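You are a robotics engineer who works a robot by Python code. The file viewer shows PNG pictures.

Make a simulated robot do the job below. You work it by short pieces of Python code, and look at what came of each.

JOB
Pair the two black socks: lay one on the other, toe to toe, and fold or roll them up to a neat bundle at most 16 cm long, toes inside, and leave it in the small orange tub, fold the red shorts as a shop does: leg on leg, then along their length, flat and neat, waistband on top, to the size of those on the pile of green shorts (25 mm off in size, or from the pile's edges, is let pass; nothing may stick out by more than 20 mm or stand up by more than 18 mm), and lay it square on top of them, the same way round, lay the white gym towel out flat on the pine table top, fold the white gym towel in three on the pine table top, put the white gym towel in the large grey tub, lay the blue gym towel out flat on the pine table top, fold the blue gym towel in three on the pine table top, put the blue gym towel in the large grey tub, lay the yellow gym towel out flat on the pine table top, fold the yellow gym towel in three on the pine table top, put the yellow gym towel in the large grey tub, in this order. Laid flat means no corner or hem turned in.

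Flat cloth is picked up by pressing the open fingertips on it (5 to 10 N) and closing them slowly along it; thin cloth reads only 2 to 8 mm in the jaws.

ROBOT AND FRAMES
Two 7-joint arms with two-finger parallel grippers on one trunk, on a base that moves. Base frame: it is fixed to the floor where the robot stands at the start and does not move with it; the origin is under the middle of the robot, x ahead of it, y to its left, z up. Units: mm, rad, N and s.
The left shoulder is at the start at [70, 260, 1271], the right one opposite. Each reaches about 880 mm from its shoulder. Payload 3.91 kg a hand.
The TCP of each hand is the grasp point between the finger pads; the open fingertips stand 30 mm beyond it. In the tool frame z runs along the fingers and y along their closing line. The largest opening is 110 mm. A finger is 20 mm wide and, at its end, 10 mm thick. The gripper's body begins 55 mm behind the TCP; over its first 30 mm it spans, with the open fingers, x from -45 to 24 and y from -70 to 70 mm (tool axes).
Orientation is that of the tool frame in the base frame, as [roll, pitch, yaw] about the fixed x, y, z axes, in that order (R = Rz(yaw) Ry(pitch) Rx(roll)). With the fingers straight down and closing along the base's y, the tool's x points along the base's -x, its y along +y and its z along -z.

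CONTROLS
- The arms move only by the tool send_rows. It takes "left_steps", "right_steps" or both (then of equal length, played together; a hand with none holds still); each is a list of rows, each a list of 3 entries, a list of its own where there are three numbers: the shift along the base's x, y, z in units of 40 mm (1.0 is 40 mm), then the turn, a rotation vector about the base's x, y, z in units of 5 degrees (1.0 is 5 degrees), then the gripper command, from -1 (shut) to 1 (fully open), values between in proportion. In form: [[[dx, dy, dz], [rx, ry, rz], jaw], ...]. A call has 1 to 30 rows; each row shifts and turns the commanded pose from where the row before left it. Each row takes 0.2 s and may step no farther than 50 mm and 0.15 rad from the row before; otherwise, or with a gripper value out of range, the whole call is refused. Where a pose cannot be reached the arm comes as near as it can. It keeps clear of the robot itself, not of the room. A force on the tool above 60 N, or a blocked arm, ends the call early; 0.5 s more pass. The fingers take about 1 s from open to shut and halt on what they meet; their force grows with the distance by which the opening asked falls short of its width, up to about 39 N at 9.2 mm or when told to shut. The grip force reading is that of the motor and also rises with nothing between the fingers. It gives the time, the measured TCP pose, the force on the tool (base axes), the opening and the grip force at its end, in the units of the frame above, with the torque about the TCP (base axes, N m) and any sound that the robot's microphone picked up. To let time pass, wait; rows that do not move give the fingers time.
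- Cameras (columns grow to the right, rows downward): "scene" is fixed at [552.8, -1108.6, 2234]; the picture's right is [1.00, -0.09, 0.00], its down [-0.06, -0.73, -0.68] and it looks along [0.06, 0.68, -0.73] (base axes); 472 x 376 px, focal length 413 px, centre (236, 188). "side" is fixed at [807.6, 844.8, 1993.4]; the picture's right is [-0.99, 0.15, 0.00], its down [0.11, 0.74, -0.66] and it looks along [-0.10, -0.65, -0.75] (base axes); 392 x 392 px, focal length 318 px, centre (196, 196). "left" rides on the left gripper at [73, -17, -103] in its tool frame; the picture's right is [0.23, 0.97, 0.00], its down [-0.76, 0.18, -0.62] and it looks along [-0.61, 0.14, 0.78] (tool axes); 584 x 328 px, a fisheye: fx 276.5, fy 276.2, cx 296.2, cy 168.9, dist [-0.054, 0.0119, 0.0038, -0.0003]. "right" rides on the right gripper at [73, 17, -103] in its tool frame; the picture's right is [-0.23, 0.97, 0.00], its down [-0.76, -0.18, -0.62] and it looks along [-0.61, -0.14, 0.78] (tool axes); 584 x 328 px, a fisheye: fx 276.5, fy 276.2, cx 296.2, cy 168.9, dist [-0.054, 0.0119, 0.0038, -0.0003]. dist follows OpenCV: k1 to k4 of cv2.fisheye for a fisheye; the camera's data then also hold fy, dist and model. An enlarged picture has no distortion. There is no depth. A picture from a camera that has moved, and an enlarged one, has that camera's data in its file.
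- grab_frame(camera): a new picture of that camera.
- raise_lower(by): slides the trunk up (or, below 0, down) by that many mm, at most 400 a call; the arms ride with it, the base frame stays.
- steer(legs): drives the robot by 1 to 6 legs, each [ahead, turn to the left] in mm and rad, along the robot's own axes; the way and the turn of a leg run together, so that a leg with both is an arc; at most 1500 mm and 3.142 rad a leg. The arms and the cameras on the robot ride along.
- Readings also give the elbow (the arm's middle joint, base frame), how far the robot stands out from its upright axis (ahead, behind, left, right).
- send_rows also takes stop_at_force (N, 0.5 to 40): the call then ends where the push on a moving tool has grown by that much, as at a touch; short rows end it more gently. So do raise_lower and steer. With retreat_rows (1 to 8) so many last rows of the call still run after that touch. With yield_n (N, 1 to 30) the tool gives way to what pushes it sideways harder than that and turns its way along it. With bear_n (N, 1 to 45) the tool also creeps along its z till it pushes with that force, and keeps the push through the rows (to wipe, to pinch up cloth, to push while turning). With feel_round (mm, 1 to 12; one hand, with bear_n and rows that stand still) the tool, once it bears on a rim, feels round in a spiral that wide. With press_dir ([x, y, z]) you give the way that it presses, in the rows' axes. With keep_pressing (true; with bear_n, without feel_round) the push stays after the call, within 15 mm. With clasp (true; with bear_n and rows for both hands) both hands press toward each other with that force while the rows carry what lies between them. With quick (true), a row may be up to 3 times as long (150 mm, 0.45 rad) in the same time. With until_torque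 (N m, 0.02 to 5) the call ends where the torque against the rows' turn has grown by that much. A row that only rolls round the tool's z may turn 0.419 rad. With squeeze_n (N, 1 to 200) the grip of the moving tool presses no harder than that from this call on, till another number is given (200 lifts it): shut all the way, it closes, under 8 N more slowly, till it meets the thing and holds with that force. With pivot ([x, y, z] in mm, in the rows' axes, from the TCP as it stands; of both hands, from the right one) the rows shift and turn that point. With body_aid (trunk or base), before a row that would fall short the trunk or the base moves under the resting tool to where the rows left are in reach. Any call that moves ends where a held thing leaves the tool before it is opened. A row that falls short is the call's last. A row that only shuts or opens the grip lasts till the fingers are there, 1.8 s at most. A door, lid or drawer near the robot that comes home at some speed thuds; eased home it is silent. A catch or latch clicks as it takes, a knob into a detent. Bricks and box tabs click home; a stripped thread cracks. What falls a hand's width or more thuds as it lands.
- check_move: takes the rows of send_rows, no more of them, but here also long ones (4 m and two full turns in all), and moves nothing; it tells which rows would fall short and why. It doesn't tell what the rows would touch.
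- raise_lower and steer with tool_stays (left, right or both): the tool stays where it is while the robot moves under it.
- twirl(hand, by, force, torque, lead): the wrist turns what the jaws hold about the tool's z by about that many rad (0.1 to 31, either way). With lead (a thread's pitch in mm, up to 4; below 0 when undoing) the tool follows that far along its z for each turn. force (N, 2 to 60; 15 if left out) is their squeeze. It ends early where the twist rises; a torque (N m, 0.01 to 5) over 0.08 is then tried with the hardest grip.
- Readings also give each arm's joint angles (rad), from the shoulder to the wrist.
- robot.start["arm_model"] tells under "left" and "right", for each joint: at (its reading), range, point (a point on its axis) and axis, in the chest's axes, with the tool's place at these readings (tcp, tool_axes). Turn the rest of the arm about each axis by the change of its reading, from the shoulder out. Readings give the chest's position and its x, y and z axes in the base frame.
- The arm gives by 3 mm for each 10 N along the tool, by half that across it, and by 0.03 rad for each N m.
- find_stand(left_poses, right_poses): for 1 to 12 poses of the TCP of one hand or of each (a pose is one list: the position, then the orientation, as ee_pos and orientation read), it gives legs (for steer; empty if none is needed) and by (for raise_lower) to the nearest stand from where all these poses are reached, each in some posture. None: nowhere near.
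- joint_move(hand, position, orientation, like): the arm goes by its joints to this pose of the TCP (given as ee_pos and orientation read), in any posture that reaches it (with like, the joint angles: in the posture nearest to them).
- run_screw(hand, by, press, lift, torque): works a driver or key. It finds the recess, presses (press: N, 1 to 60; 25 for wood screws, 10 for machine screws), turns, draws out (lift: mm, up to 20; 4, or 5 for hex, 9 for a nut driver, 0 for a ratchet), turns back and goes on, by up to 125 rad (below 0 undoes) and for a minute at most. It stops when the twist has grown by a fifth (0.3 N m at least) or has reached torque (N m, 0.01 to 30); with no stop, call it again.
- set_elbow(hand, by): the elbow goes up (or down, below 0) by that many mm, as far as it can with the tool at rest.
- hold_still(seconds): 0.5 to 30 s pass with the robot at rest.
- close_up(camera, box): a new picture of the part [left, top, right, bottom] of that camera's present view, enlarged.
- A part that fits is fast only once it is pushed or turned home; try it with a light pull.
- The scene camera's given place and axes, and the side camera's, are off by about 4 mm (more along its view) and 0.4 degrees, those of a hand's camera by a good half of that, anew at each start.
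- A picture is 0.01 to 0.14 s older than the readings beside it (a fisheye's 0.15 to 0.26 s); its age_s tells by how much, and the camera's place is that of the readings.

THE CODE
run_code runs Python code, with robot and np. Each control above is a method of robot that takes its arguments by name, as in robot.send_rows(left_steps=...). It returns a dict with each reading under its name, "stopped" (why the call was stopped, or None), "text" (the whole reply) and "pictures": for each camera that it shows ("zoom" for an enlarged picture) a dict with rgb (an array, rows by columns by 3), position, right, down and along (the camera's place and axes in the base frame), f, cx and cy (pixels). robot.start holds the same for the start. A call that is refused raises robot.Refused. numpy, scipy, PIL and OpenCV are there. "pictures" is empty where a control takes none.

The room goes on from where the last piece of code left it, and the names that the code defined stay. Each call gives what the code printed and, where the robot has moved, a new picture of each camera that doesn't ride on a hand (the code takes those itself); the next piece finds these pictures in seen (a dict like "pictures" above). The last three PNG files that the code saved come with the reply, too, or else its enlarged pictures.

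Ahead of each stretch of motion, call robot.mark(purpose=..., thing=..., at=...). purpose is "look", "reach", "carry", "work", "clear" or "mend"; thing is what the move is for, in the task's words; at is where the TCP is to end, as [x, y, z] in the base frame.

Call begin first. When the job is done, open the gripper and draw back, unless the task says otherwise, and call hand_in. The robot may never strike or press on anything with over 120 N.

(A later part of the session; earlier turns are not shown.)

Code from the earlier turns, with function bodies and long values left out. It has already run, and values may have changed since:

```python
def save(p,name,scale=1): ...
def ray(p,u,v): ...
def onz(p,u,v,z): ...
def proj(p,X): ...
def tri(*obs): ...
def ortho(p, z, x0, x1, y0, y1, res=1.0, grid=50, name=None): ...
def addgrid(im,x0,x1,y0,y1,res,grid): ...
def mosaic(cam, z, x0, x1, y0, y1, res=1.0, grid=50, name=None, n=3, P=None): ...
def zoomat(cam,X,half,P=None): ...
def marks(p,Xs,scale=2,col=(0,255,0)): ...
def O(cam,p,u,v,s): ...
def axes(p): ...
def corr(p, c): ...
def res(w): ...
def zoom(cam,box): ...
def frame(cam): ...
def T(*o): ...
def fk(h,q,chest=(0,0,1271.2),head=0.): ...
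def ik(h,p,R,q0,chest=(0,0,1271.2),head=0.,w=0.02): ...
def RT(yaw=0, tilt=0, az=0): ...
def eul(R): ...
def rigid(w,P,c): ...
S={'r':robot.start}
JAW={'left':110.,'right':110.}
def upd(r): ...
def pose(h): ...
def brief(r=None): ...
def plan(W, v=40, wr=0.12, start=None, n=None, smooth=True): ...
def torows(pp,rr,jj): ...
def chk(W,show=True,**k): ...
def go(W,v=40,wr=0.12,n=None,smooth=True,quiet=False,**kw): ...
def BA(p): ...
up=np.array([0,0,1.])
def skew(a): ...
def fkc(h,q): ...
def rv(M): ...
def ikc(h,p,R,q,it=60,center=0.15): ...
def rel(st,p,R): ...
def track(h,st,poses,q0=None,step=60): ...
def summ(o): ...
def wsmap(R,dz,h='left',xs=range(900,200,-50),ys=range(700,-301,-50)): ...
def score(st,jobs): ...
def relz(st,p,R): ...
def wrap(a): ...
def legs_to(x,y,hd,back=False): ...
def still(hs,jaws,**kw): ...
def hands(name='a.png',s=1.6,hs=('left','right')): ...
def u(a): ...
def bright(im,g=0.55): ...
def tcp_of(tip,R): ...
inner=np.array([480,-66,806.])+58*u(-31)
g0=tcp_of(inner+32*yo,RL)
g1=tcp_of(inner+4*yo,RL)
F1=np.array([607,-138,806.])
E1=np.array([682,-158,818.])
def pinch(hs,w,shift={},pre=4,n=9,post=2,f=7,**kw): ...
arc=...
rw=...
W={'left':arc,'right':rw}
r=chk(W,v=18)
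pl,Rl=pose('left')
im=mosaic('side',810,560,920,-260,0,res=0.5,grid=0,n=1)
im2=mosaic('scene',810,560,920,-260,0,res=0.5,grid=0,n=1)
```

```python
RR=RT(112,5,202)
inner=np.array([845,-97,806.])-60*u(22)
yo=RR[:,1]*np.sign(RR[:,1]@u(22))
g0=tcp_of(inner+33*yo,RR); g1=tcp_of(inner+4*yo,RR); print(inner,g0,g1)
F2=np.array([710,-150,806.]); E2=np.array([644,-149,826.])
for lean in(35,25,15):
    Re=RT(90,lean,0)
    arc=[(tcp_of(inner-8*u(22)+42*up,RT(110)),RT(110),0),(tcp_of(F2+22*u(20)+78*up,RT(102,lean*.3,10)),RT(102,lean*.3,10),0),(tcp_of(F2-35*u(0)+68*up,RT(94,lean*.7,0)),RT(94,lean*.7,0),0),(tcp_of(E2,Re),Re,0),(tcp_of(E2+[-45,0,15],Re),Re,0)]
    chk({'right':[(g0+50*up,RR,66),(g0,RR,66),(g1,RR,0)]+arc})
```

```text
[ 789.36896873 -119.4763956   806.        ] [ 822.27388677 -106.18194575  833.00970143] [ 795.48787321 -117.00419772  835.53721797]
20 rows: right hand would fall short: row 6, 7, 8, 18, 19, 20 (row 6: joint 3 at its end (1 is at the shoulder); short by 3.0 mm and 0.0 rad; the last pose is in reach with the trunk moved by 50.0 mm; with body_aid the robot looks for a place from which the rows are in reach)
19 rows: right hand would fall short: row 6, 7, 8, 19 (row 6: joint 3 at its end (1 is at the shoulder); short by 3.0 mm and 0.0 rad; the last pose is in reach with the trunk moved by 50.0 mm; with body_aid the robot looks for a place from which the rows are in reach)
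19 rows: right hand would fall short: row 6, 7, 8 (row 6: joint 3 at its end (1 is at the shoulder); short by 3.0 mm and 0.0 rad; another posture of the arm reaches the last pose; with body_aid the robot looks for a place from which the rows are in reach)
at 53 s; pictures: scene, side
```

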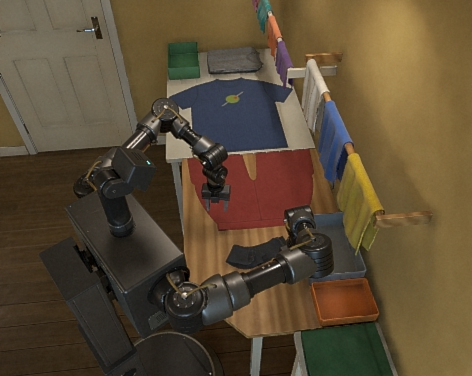

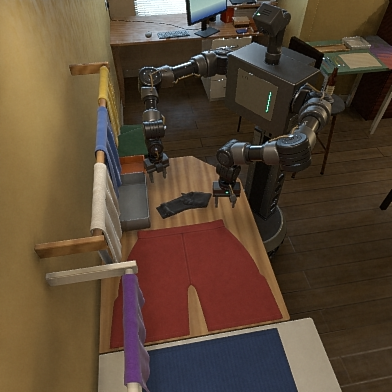

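```python
qR=np.array(S['r']['right_joint angles'])
Re=RT(90,32,0)
PR=[(g0+50*up,RR),(g0,RR),(tcp_of(E2,Re),Re),(tcp_of(E2+[-45,0,15],Re),Re)]
for st in[(260,-431,0.6,1271),(283,-412,0.73,1271),(283,-412,0.8,1271),(260,-431,0.8,1271),(290,-405,0.85,1271)]:
    print(st,[(round(o['e']),round(float(o['m'].min()),2),int(o['m'].argmin()+1)) for o in track('right',st,PR,qR)],track('right',st,PR,qR)[0]['pts'][3].round())
    for yaw in(90,180):
      o=track('right',st,[([650,-150,900],RT(yaw)),([650,-150,835],RT(yaw)),([800,-350,950],RT(yaw,15,0)),([980,-395,850],RT(yaw,25,0))],qR)
      print('    ',yaw,[(round(o['e']),round(float(o['m'].min()),2),int(o['m'].argmin()+1)) for o in o],o[-1]['pts'][3:6].round().tolist())
```

```text
(260, -431, 0.6, 1271) [(3, 0.0, 3), (28, 0.0, 3), (6, 0.0, 2), (42, 0.0, 2)] [ 680. -301. 1208.]
     90 [(0, 0.3, 2), (0, 0.29, 2), (0, 0.32, 5), (0, 0.32, 5)] [[839.0, -598.0, 1212.0], [902.0, -402.0, 1099.0], [900.0, -395.0, 1022.0]]
     180 [(0, 0.3, 2), (0, 0.29, 2), (0, 0.32, 5), (0, 0.32, 5)] [[839.0, -598.0, 1212.0], [902.0, -402.0, 1099.0], [900.0, -395.0, 1022.0]]
(283, -412, 0.73, 1271) [(0, 0.38, 5), (0, 0.4, 5), (0, 0.02, 2), (26, 0.0, 2)] [ 796. -313. 1247.]
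     90 [(0, 0.39, 5), (0, 0.38, 5), (0, 0.24, 4), (0, 0.27, 5)] [[882.0, -599.0, 1218.0], [911.0, -399.0, 1099.0], [900.0, -395.0, 1022.0]]
     180 [(0, 0.41, 5), (0, 0.4, 5), (0, 0.24, 4), (0, 0.27, 5)] [[882.0, -599.0, 1218.0], [911.0, -399.0, 1099.0], [900.0, -395.0, 1022.0]]
(283, -412, 0.8, 1271) [(0, 0.39, 5), (0, 0.41, 5), (0, 0.04, 5), (12, 0.0, 2)] [ 819. -312. 1253.]
     90 [(0, 0.39, 5), (0, 0.39, 5), (0, 0.17, 4), (0, 0.24, 5)] [[890.0, -598.0, 1219.0], [913.0, -399.0, 1098.0], [900.0, -395.0, 1022.0]]
     180 [(0, 0.41, 5), (0, 0.41, 5), (0, 0.17, 4), (0, 0.24, 5)] [[890.0, -598.0, 1219.0], [913.0, -399.0, 1098.0], [900.0, -395.0, 1022.0]]
(260, -431, 0.8, 1271) [(0, 0.37, 5), (0, 0.4, 5), (0, 0.07, 5), (0, 0.01, 2)] [ 778. -311. 1244.]
     90 [(0, 0.39, 5), (0, 0.39, 5), (0, 0.26, 5), (0, 0.26, 5)] [[869.0, -599.0, 1218.0], [909.0, -401.0, 1099.0], [900.0, -395.0, 1022.0]]
     180 [(0, 0.41, 5), (0, 0.41, 5), (0, 0.26, 5), (0, 0.26, 5)] [[869.0, -599.0, 1218.0], [909.0, -401.0, 1099.0], [900.0, -395.0, 1022.0]]
(290, -405, 0.85, 1271) [(0, 0.4, 5), (0, 0.43, 5), (6, 0.0, 5), (31, 0.0, 5)] [ 844. -310. 1257.]
     90 [(0, 0.38, 5), (0, 0.38, 5), (0, 0.09, 4), (0, 0.22, 5)] [[901.0, -597.0, 1220.0], [916.0, -398.0, 1098.0], [900.0, -395.0, 1022.0]]
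     180 [(0, 0.41, 5), (0, 0.41, 5), (0, 0.09, 4), (0, 0.22, 5)] [[901.0, -597.0, 1220.0], [916.0, -398.0, 1098.0], [900.0, -395.0, 1022.0]]
at 53 s; pictures: none, as the robot has not moved
```

```python
robot.mark(purpose='reach',thing='black socks',at=g0.tolist())
upd(robot.steer(legs=[[0,0.2]])); brief()
W={'right':[(g0+40*up,RR,66),(g0+5*up,RR,66)]}
r=chk(W)
if 'short' not in r['text']:
    go(W,v=22); hands(hs=('right',),s=2)
```

```text
t 55.0 stopped: None | base [259.9, -432.1, 0.796] chest z 1270.7
  left [467.0, 52.0, 959.8] [-1.796e+02  1.000e-01  9.180e+01] F [-0.2, 0.1, -0.3] w 60.1 gf 0.0 elb [277.0, 143.0, 1324.0] q [ 1.76  0.42 -2.05  1.88 -1.14  0.05  0.66]
  right [785.9, -148.0, 899.2] [ 1.80e+02  1.00e-01 -5.85e+01] F [0.0, -0.2, 0.4] w 55.1 gf 0.0 elb [818.0, -362.0, 1263.0] q [ 1.58  0.32 -2.02  1.43 -1.13  0.08  1.38]
3 rows: every row is in reach
t 56.3 stopped: None | base [259.9, -432.1, 0.796] chest z 1270.7
  left [467.9, 51.6, 959.9] [-179.5    0.    91.8] F [0.1, 0.0, 0.0] w 60.1 gf 0.2 elb [277.0, 143.0, 1324.0] q [ 1.76  0.42 -2.05  1.88 -1.14  0.05  0.66]
  right [823.4, -107.0, 837.4] [174.8   0.  -68.1] F [0.1, -0.3, 0.2] w 66.3 gf 0.1 elb [766.0, -304.0, 1202.0] q [ 1.43  0.1  -2.1   0.8  -1.1   0.35  1.2 ]
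  >> right joints allow a turn about the tool's z of: [2.269, -4.538]
  off: {'right': [1.1, -0.8, -0.6]} 5 rows
at 56 s; pictures: scene, side, a.png
```

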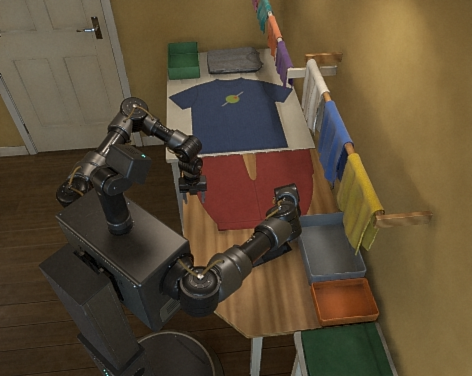

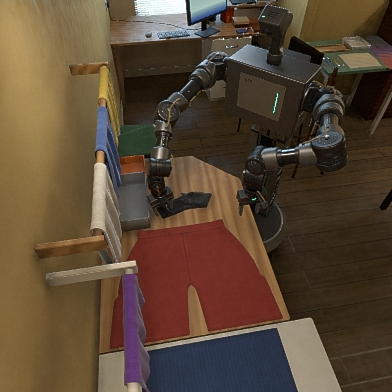

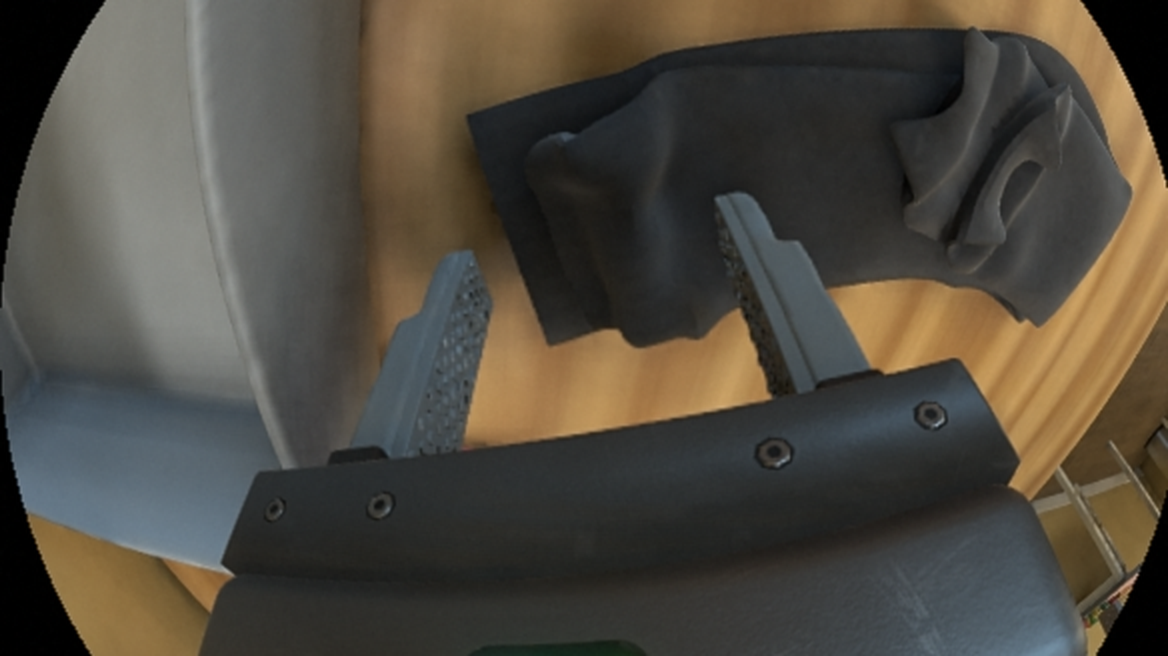

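```python
robot.mark(purpose='reach',thing='black socks',at=g1.tolist())
pinch(['right'],66,{'right':(g1-g0)*[1,1,0.3]},pre=5)
hands(hs=('right',),s=2); save(bright(zoomat('side',[740,-120,830],40)['rgb']),'b.png',2)
```

```text
t 59.9 stopped: None | base [259.9, -432.1, 0.796] chest z 1270.7
  left [467.5, 51.0, 960.2] [-179.6    0.    91.8] F [0.1, 0.1, 0.0] w 60.1 gf 0.1 elb [277.0, 143.0, 1324.0] q [ 1.76  0.42 -2.05  1.88 -1.14  0.05  0.66]
  right [795.5, -118.0, 833.7] [174.9   0.2 -68.2] F [1.5, -0.9, 6.8] w 6.8 gf 29.7 elb [781.0, -321.0, 1202.0] q [ 1.43  0.17 -2.02  0.99 -1.11  0.22  1.3 ]
  >> right joints allow a turn about the tool's z of: [1.92, -4.538]
at 60 s; pictures: scene, side, a.png, b.png
```

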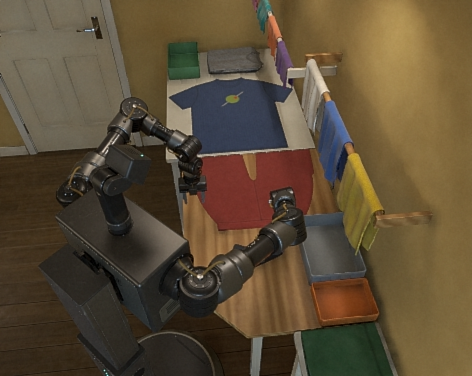

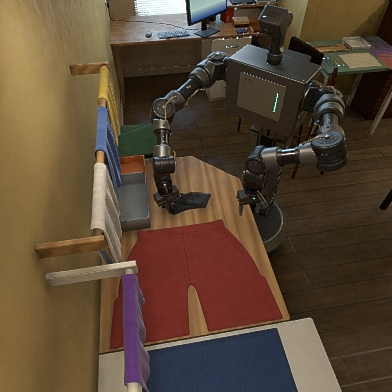

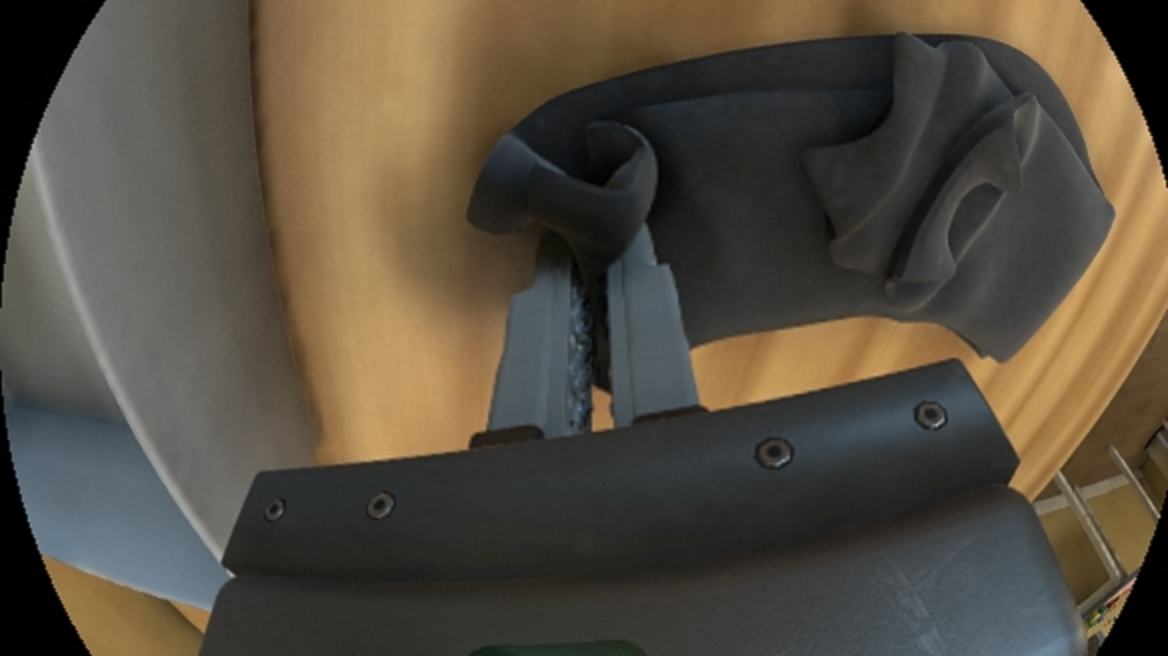

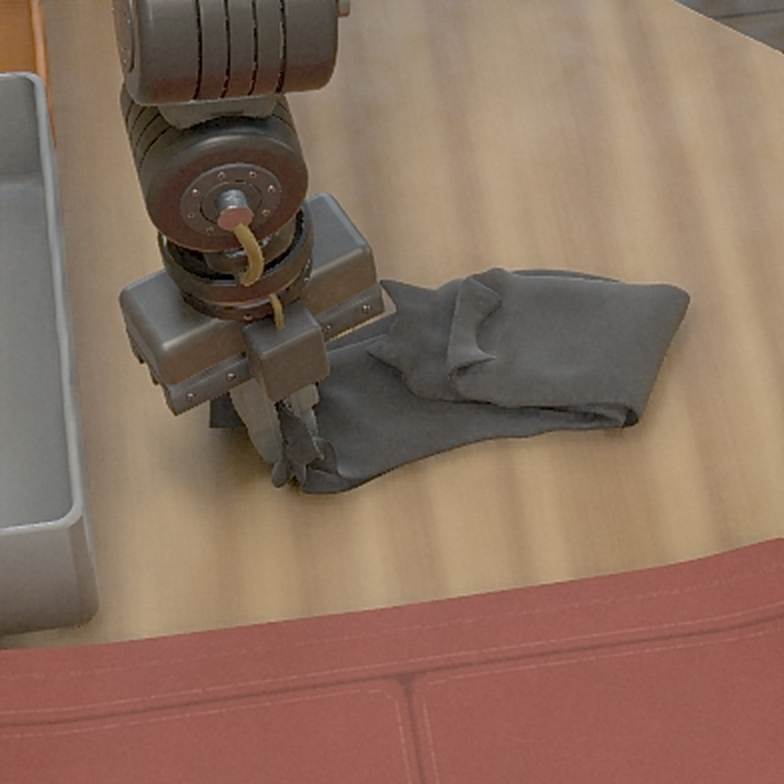

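```python
lean=32; Re=RT(90,lean,0); E2=np.array([646,-152,830.])
arc=[(tcp_of(inner-6*u(22)+42*up,RT(110)),RT(110),0),(tcp_of(F2+24*u(20)+80*up,RT(102,lean*.3,10)),RT(102,lean*.3,10),0),(tcp_of(F2-32*u(0)+72*up,RT(94,lean*.7,0)),RT(94,lean*.7,0),0),(tcp_of(E2,Re),Re,0)]
r=chk({'right':arc},v=18)
if 'short' not in r['text']:
    robot.mark(purpose='work',thing='black socks',at=arc[-1][0].tolist())
    go({'right':arc},v=18)
    hands(hs=('right',),s=2); save(bright(zoomat('side',[680,-140,830],35)['rgb']),'b.png',2)
    save(bright(zoomat('left',[680,-140,830],50)['rgb']),'c.png',1.5)
```

```text
15 rows: every row is in reach
t 63.3 stopped: None | base [259.9, -432.1, 0.796] chest z 1272.1
  left [467.4, 51.7, 960.0] [-179.6    0.    91.8] F [0.1, -0.3, 0.1] w 60.1 gf 0.1 elb [277.0, 143.0, 1325.0] q [ 1.76  0.42 -2.06  1.88 -1.14  0.05  0.66]
  right [630.0, -151.2, 853.4] [-147.9   -0.3  -89.9] F [-0.1, -0.4, 0.5] w 6.5 gf 29.1 elb [652.0, -218.0, 1232.0] q [ 1.52 -0.28 -2.28  1.64 -1.41 -0.31  2.82]
  >> right joints allow a turn about the tool's z of: [0.175, -5.76]
  off: {'right': [-0.1, 0.8, -2.0]} 15 rows
at 63 s; pictures: scene, side, a.png, b.png, c.png
```

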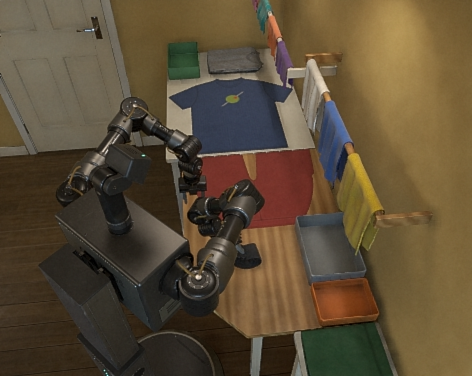

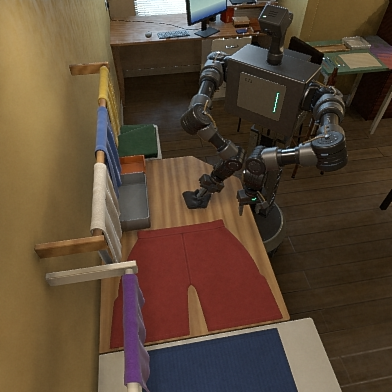

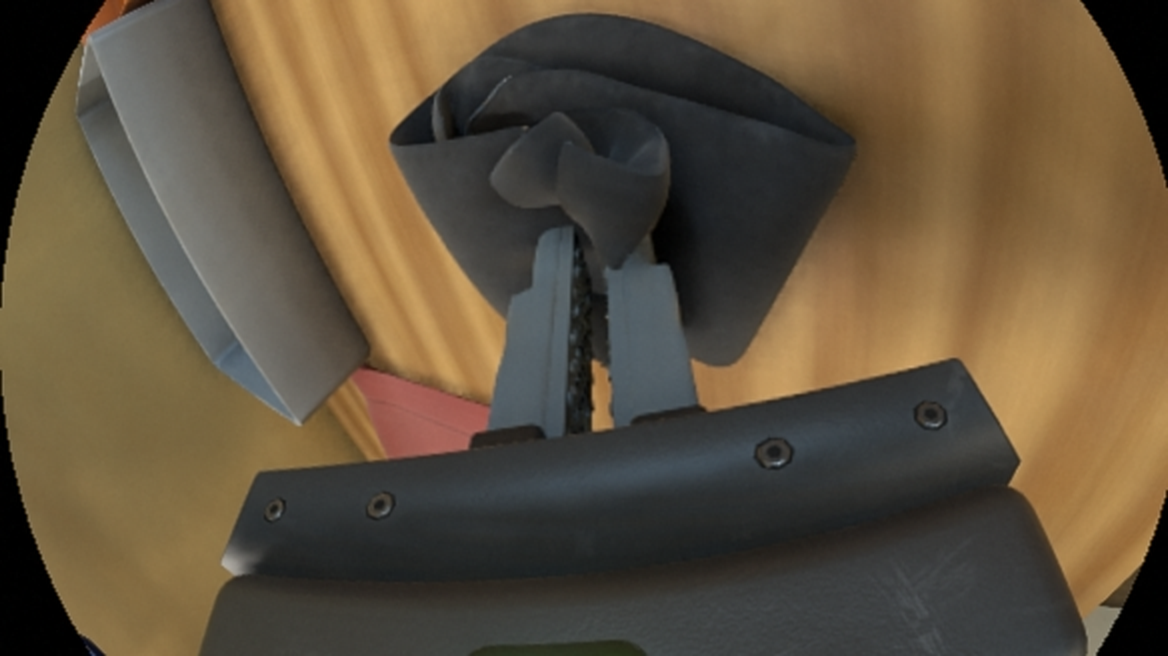

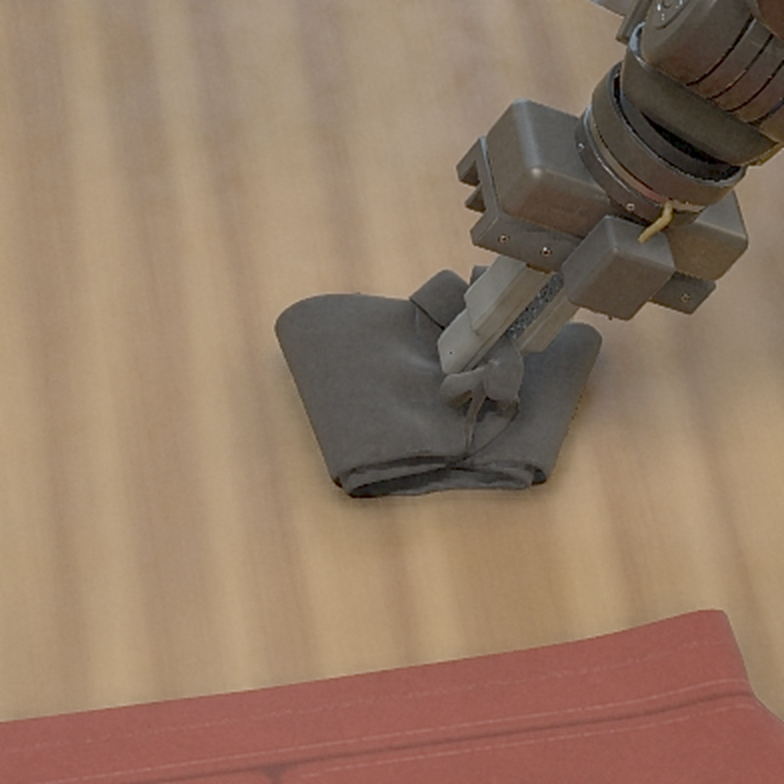

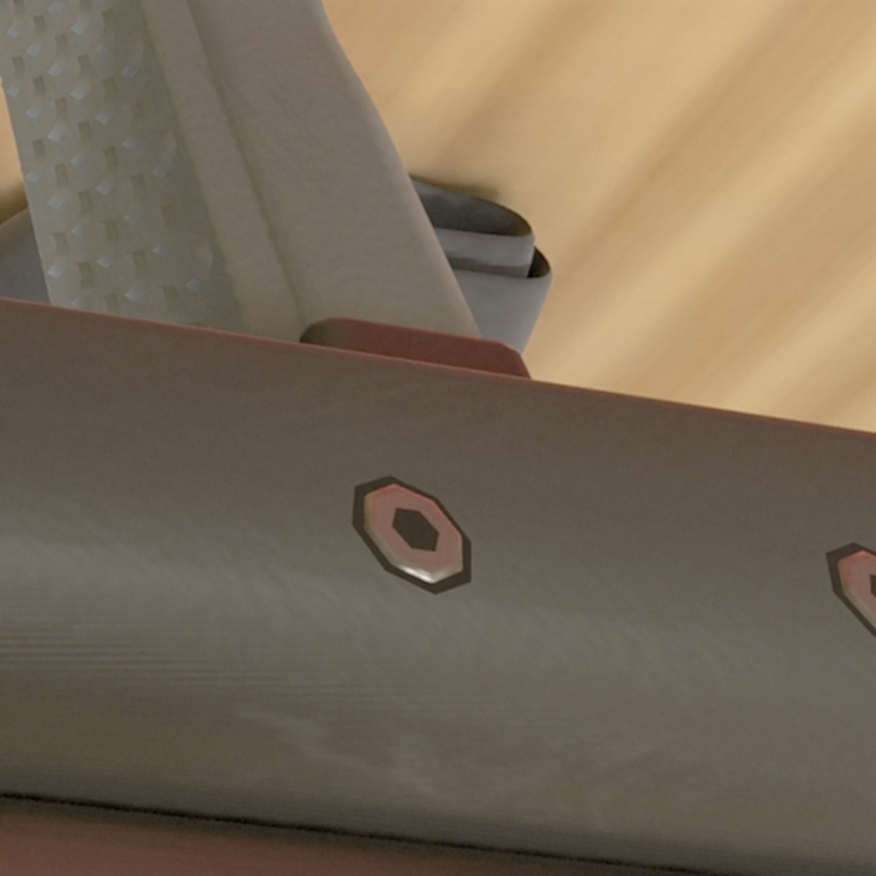

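```python
Z=zoomat('side',[680,-140,830],35); P2=frame('right')
a=tri((Z,279/2,315/2),(P2,392/2,143/2)); b=tri((Z,600/2,335/2),(P2,855/2,146/2)); print(a,b,np.linalg.norm(a[0]-b[0]))
print(onz(Z,340/2,485/2,812),onz(Z,546/2,478/2,810))
im=mosaic('side',812,540,780,-260,-60,res=0.3,grid=0,n=1); im2=mosaic('right',812,540,780,-260,-60,res=0.3,grid=0,n=1)
save(np.hstack([addgrid(bright(i),540,780,-260,-60,.3,20) for i in(im,im2)]),'a.png')
```

```text
(array([ 721.52207511, -189.02873373,  828.68482835]), [2.571049328278677, 2.5710493282786056]) (array([ 580.2411406 , -176.75424845,  808.58726773]), [1.9284233124200272, 1.9284233124199965]) 143.23015530307416
[ 707.28255665 -106.77337142  812.        ] [619.56691857 -99.33797312 810.        ]
at 63 s; pictures: a.png
```

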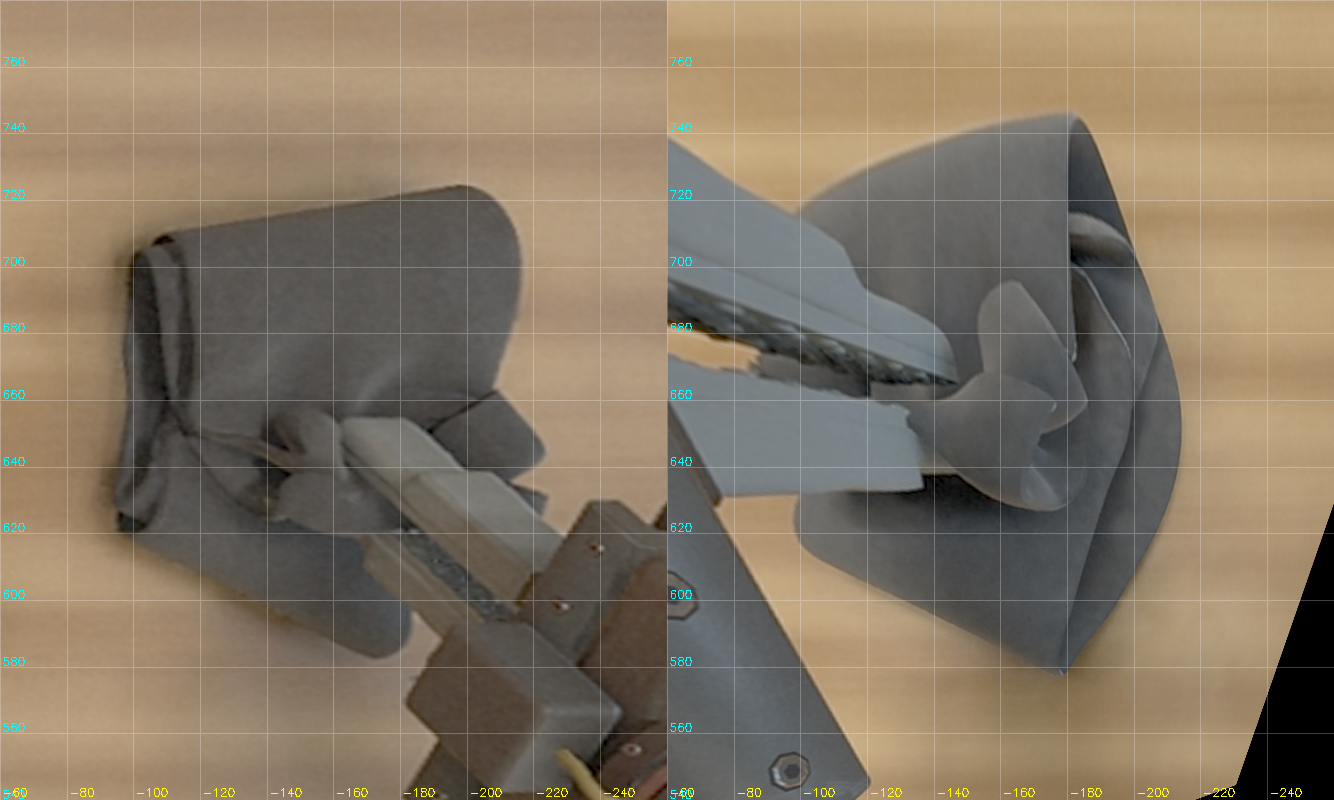

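```python
pr,Rr=pose('right'); tip=pr+30*Rr[:,2]; print(tip)
R2=RT(90,24,0); R3=RT(90,10,0)
W={'right':[(pr+[-5,0,1],Rr,22),(tcp_of(tip+[-32,0,3],R2),R2,24),(tcp_of(tip+[-55,0,12],R2),R2,26),(tcp_of(tip+[-50,-10,75],R3),R3,60)]}
r=chk(W,n=[3,3,2,3])
if 'short' not in r['text']:
    robot.mark(purpose='clear',thing='black socks',at=W['right'][-1][0].tolist())
    go(W,n=[3,3,2,3])
    hands(hs=('right',),s=2); save(bright(zoomat('side',[660,-140,830],30)['rgb']),'b.png',2)
```

```text
[ 645.95084947 -151.29838773  827.99211302]
11 rows: every row is in reach
t 66.1 stopped: None | base [259.9, -432.1, 0.796] chest z 1270.3
  left [468.0, 51.2, 960.0] [-179.5    0.    91.8] F [0.0, 0.1, 0.1] w 60.1 gf 0.0 elb [277.0, 143.0, 1325.0] q [ 1.76  0.42 -2.06  1.88 -1.14  0.05  0.66]
  right [590.4, -162.1, 933.0] [-170.     0.   -89.9] F [-0.3, -0.3, -0.1] w 59.8 gf 0.1 elb [721.0, -259.0, 1314.0] q [ 1.73 -0.06 -2.07  1.93 -1.21 -0.09  2.75]
  >> right joints allow a turn about the tool's z of: [0.175, -5.934]
  off: {'right': [-0.3, -0.8, 0.5]} 11 rows
at 66 s; pictures: scene, side, a.png, b.png
```

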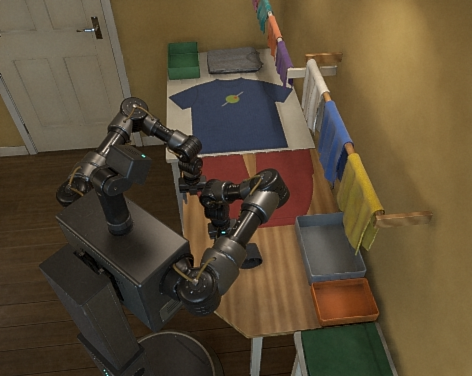

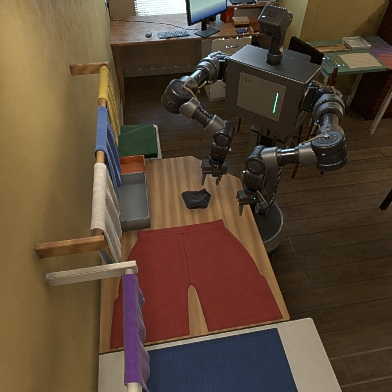

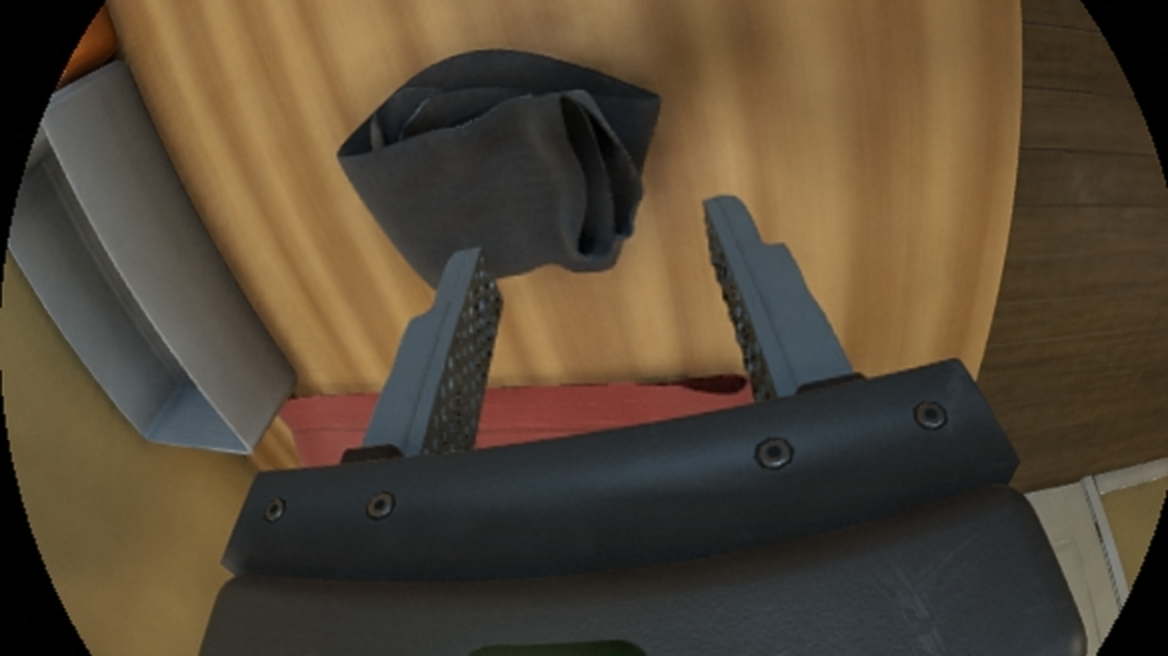

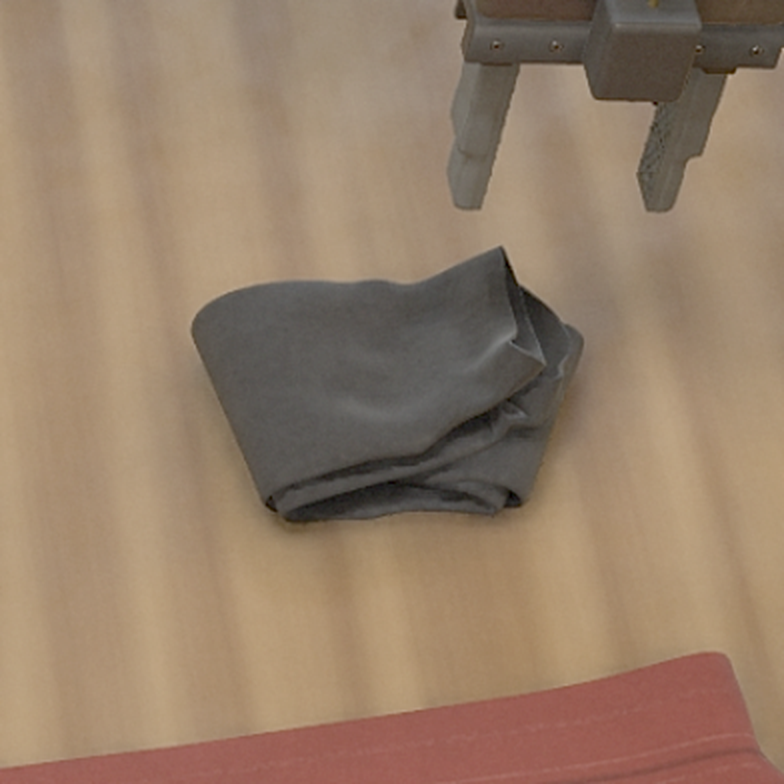

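```python
def onplane(p,u_,v_,ax,val):
    o,d=ray(p,u_,v_); return o+d*(val-o[ax])/d[ax]
y1_=zoom('scene',[325,150,400,260]); save(y1_,'a.png',2.5)
y2_=zoom('scene',[295,85,365,190]); save(y2_,'b.png',2.5)
y3_=zoom('side',[75,170,140,310]); save(y3_,'c.png',2.5)
```

```text
at 66 s; pictures: a.png, b.png, c.png
```

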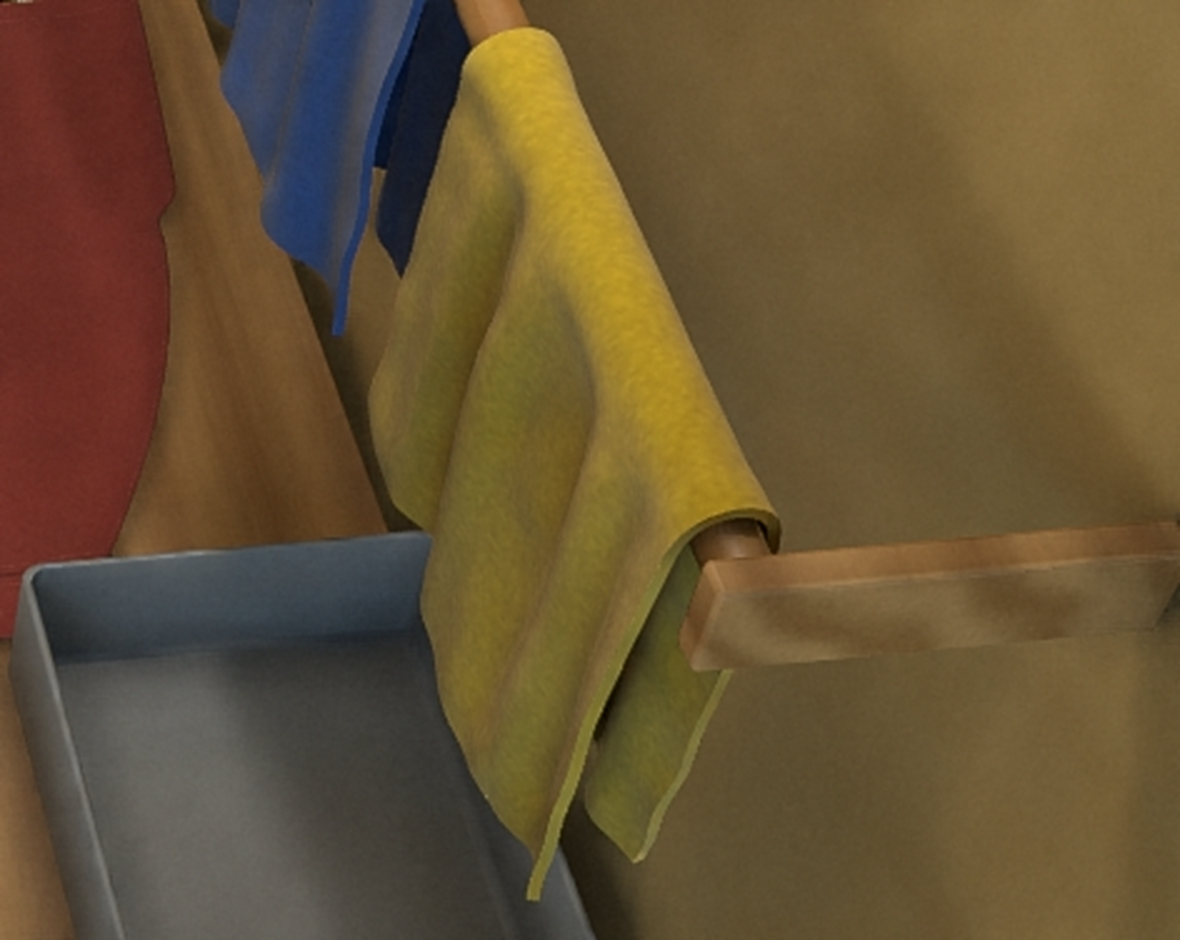

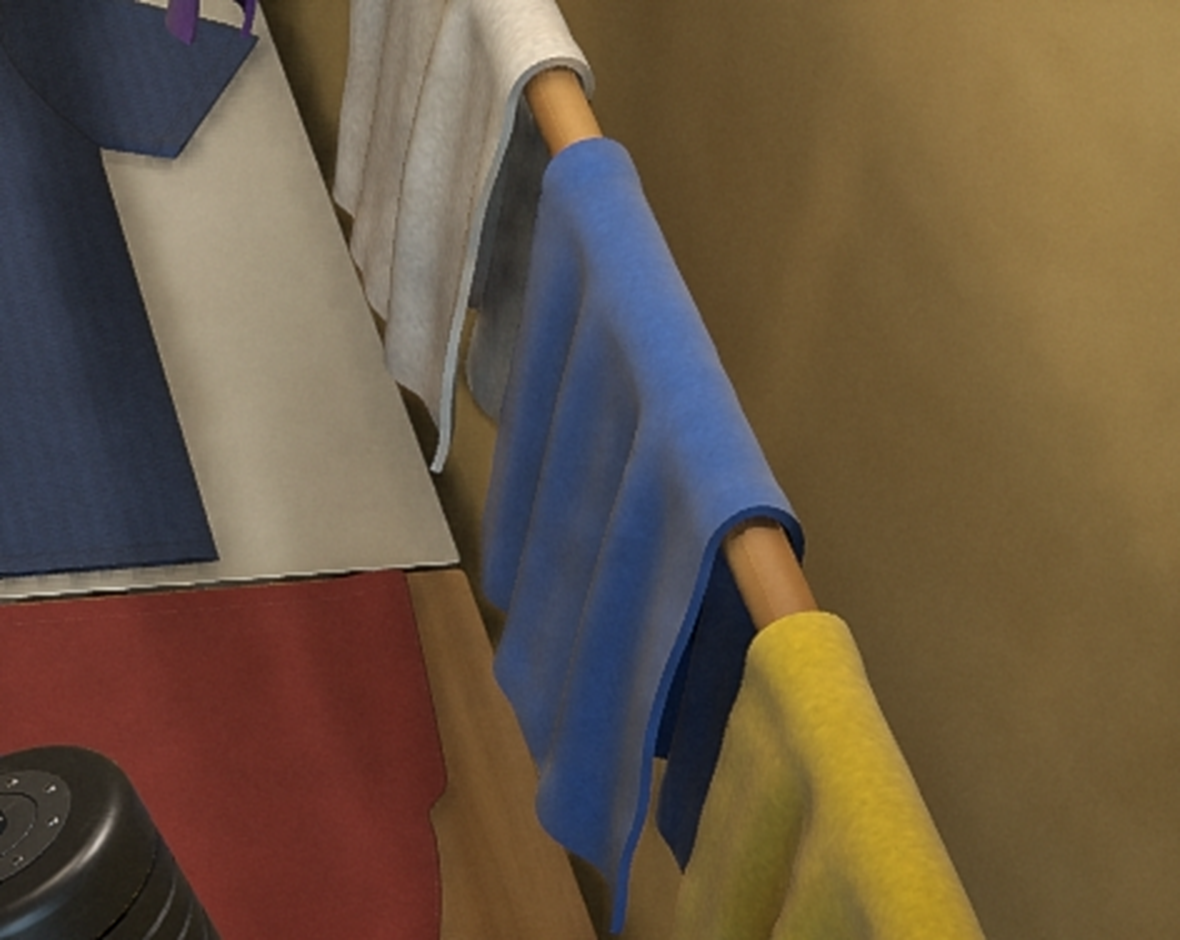

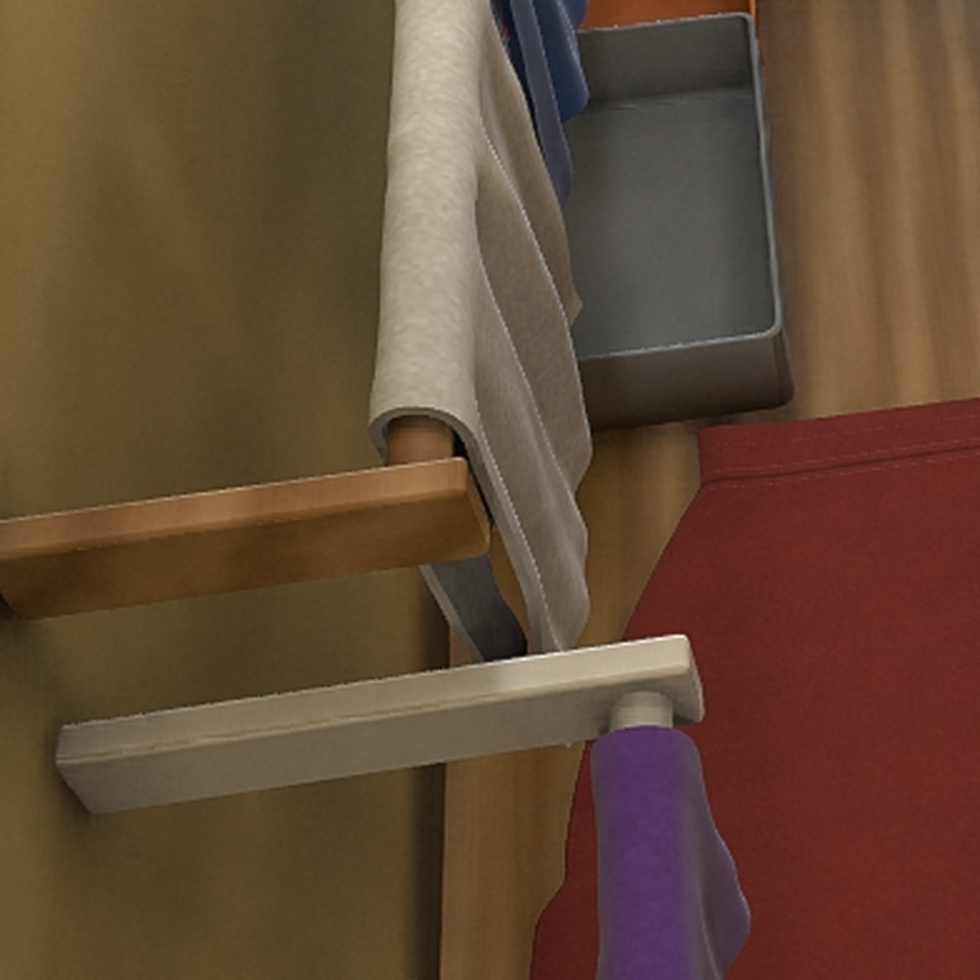

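```python
print('white front corner',tri((y2_,436/2.5,470/2.5),(y3_,582/2.5,308/2.5)))
for yy in(-420,-405,-390): print(yy,'yellow front',onplane(y1_,533/2.5,898/2.5,1,yy).round(),'rear',onplane(y1_,638/2.5,860/2.5,1,yy).round())
for yy in(-135,-120): print(yy,'blue front',onplane(y2_,618/2.5,932/2.5,1,yy).round())
RP=RT(180,15,0); tipB=np.array([668,-149,802.]); gB=tcp_of(tipB,RP)
Rt=RT(181,27,3); gT=tcp_of([995,-397,809],Rt)
Wp=[(gB+70*up,RP,110),(gB,RP,110)]; Wc=[(gB+[20,-20,70],RP,0),(np.array([820,-340,915.]),RT(180,22,0),0),(np.array([950,-395,915.]),Rt,0),(gT,Rt,0)]
chk({'right':Wp+Wc})
for o in track('right',(260,-432,0.796,1271),[w[:2] for w in Wp+Wc],np.array(S['r']['right_joint angles'])): print(round(o['e']),o['q'].round(2),o['pts'][3:6].round().tolist())
```

```text
white front corner (array([ 963.1613412 ,  158.9611387 , 1152.36116056]), [0.5416905150397471, 0.5416905150394213])
-420 yellow front [ 972. -420. 1166.] rear [1006. -420. 1186.]
-405 yellow front [ 981. -405. 1143.] rear [1016. -405. 1163.]
-390 yellow front [ 990. -390. 1120.] rear [1026. -390. 1140.]
-135 blue front [ 973. -135. 1159.]
-120 blue front [ 980. -120. 1142.]
31 rows: every row is in reach
0 [ 1.68 -0.02 -2.19  1.76 -1.16 -0.14  0.99] [[735.0, -271.0, 1296.0], [597.0, -140.0, 1160.0], [611.0, -149.0, 1084.0]]
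0 [ 1.49 -0.01 -2.17  1.61 -1.18 -0.27  0.88] [[736.0, -275.0, 1223.0], [605.0, -133.0, 1090.0], [611.0, -149.0, 1014.0]]
0 [ 1.69  0.05 -2.19  1.82 -1.16 -0.18  0.97] [[756.0, -290.0, 1297.0], [619.0, -158.0, 1160.0], [631.0, -169.0, 1084.0]]
0 [ 1.72  0.61 -2.28  2.13 -1.23 -0.5   0.74] [[861.0, -470.0, 1299.0], [749.0, -315.0, 1164.0], [749.0, -340.0, 1091.0]]
0 [ 1.61  0.98 -2.07  1.88 -1.14 -0.58  0.08] [[872.0, -607.0, 1266.0], [872.0, -397.0, 1161.0], [864.0, -400.0, 1084.0]]
0 [ 1.32  0.97 -1.9   1.62 -0.93 -0.63 -0.21] [[865.0, -609.0, 1202.0], [906.0, -413.0, 1081.0], [895.0, -402.0, 1005.0]]
at 66 s; pictures: scene, side
```

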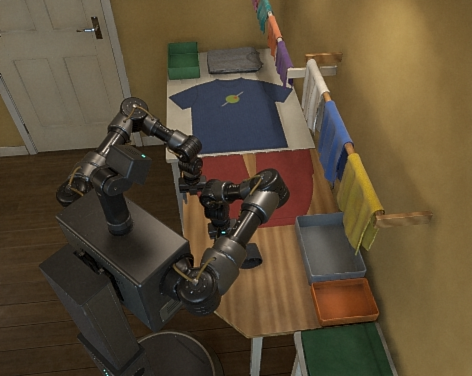

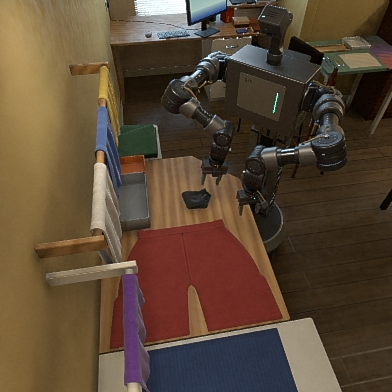

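```python
robot.mark(purpose='reach',thing='black socks',at=gB.tolist())
go({'right':[(gB+[-14,0,62],RP,110),(gB+[-1,0,8],RP,110)]},wr=0.14,v=20)
hands(hs=('right',),s=2); save(bright(zoomat('side',[660,-140,830],30)['rgb']),'b.png',2)
```

```text
t 69.5 stopped: None | base [259.9, -432.1, 0.796] chest z 1270.0
  left [468.2, 51.4, 960.1] [-179.5    0.    91.8] F [0.1, 0.4, -0.1] w 60.1 gf 0.0 elb [277.0, 143.0, 1325.0] q [ 1.76  0.42 -2.06  1.88 -1.14  0.05  0.66]
  right [659.8, -148.4, 838.9] [180.  -14.9  -0.3] F [-0.2, -0.5, 0.6] w 110.0 gf 0.0 elb [734.0, -269.0, 1236.0] q [ 1.53 -0.02 -2.2   1.64 -1.15 -0.24  0.92]
  >> right joints allow a turn about the tool's z of: [2.094, -4.014]
  off: {'right': [0.6, 0.6, -0.1]} 15 rows
at 70 s; pictures: scene, side, a.png, b.png
```

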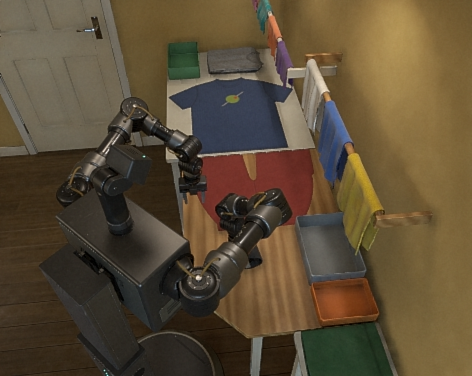

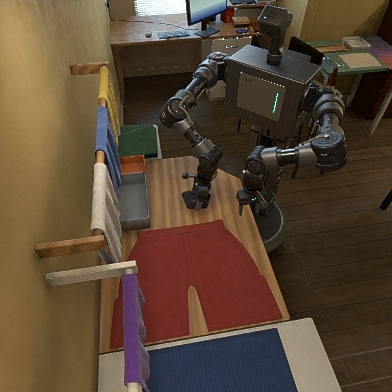

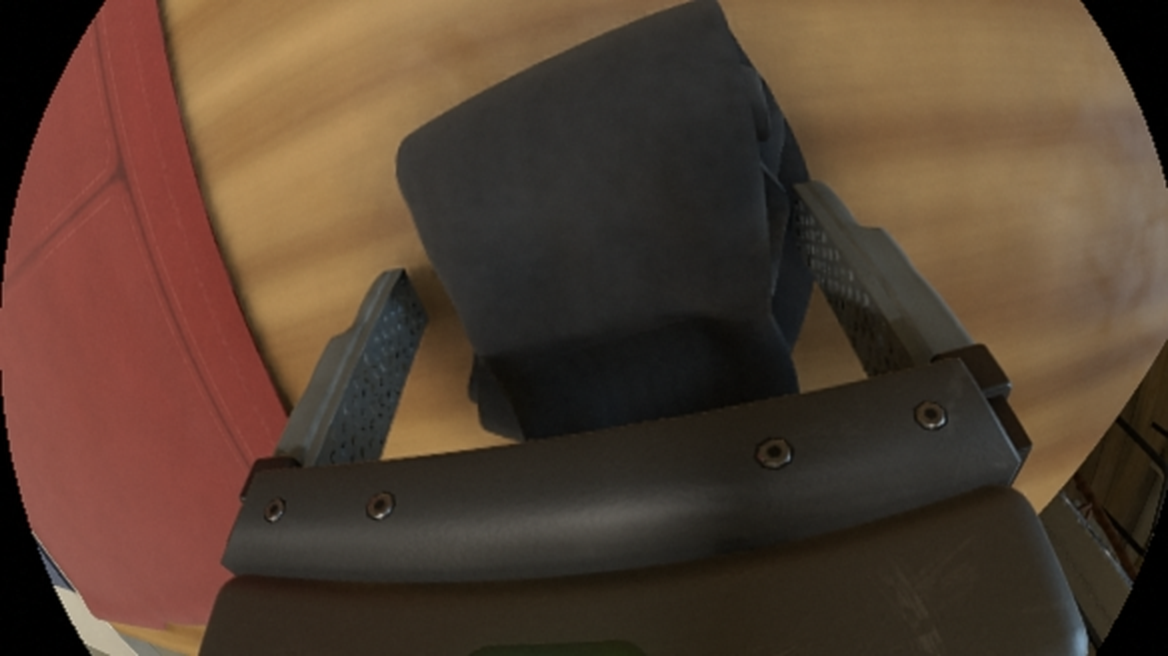

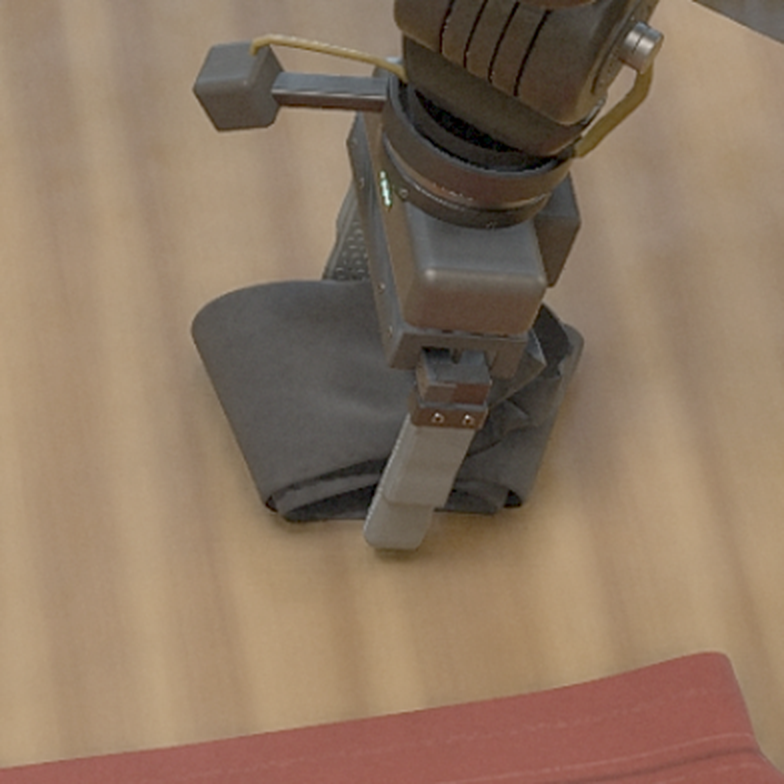

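```python
pr,Rr=pose('right')
robot.mark(purpose='reach',thing='black socks',at=gB.tolist())
go({'right':[(pr+[-3,-5,-5],None,110)]},quiet=True)
still(['right'],[110,110,110]+list(np.linspace(103,45,9))+[45],bear_n=3)
hands(hs=('right',),s=2); save(bright(zoomat('side',[660,-140,830],30)['rgb']),'b.png',2)
```

```text
t 76.1 stopped: None | base [259.9, -432.1, 0.796] chest z 1270.1
  left [467.5, 51.3, 960.1] [-179.6    0.    91.8] F [0.1, -0.2, 0.0] w 60.1 gf 0.0 elb [277.0, 143.0, 1325.0] q [ 1.76  0.42 -2.06  1.88 -1.14  0.05  0.66]
  right [656.6, -153.2, 833.2] [179.8 -15.2  -0.3] F [-0.3, -0.5, 3.5] w 45.2 gf 1.2 elb [733.0, -268.0, 1231.0] q [ 1.52 -0.03 -2.21  1.64 -1.16 -0.26  0.93]
  >> right joints allow a turn about the tool's z of: [2.094, -4.014]
at 76 s; pictures: scene, side, a.png, b.png
```

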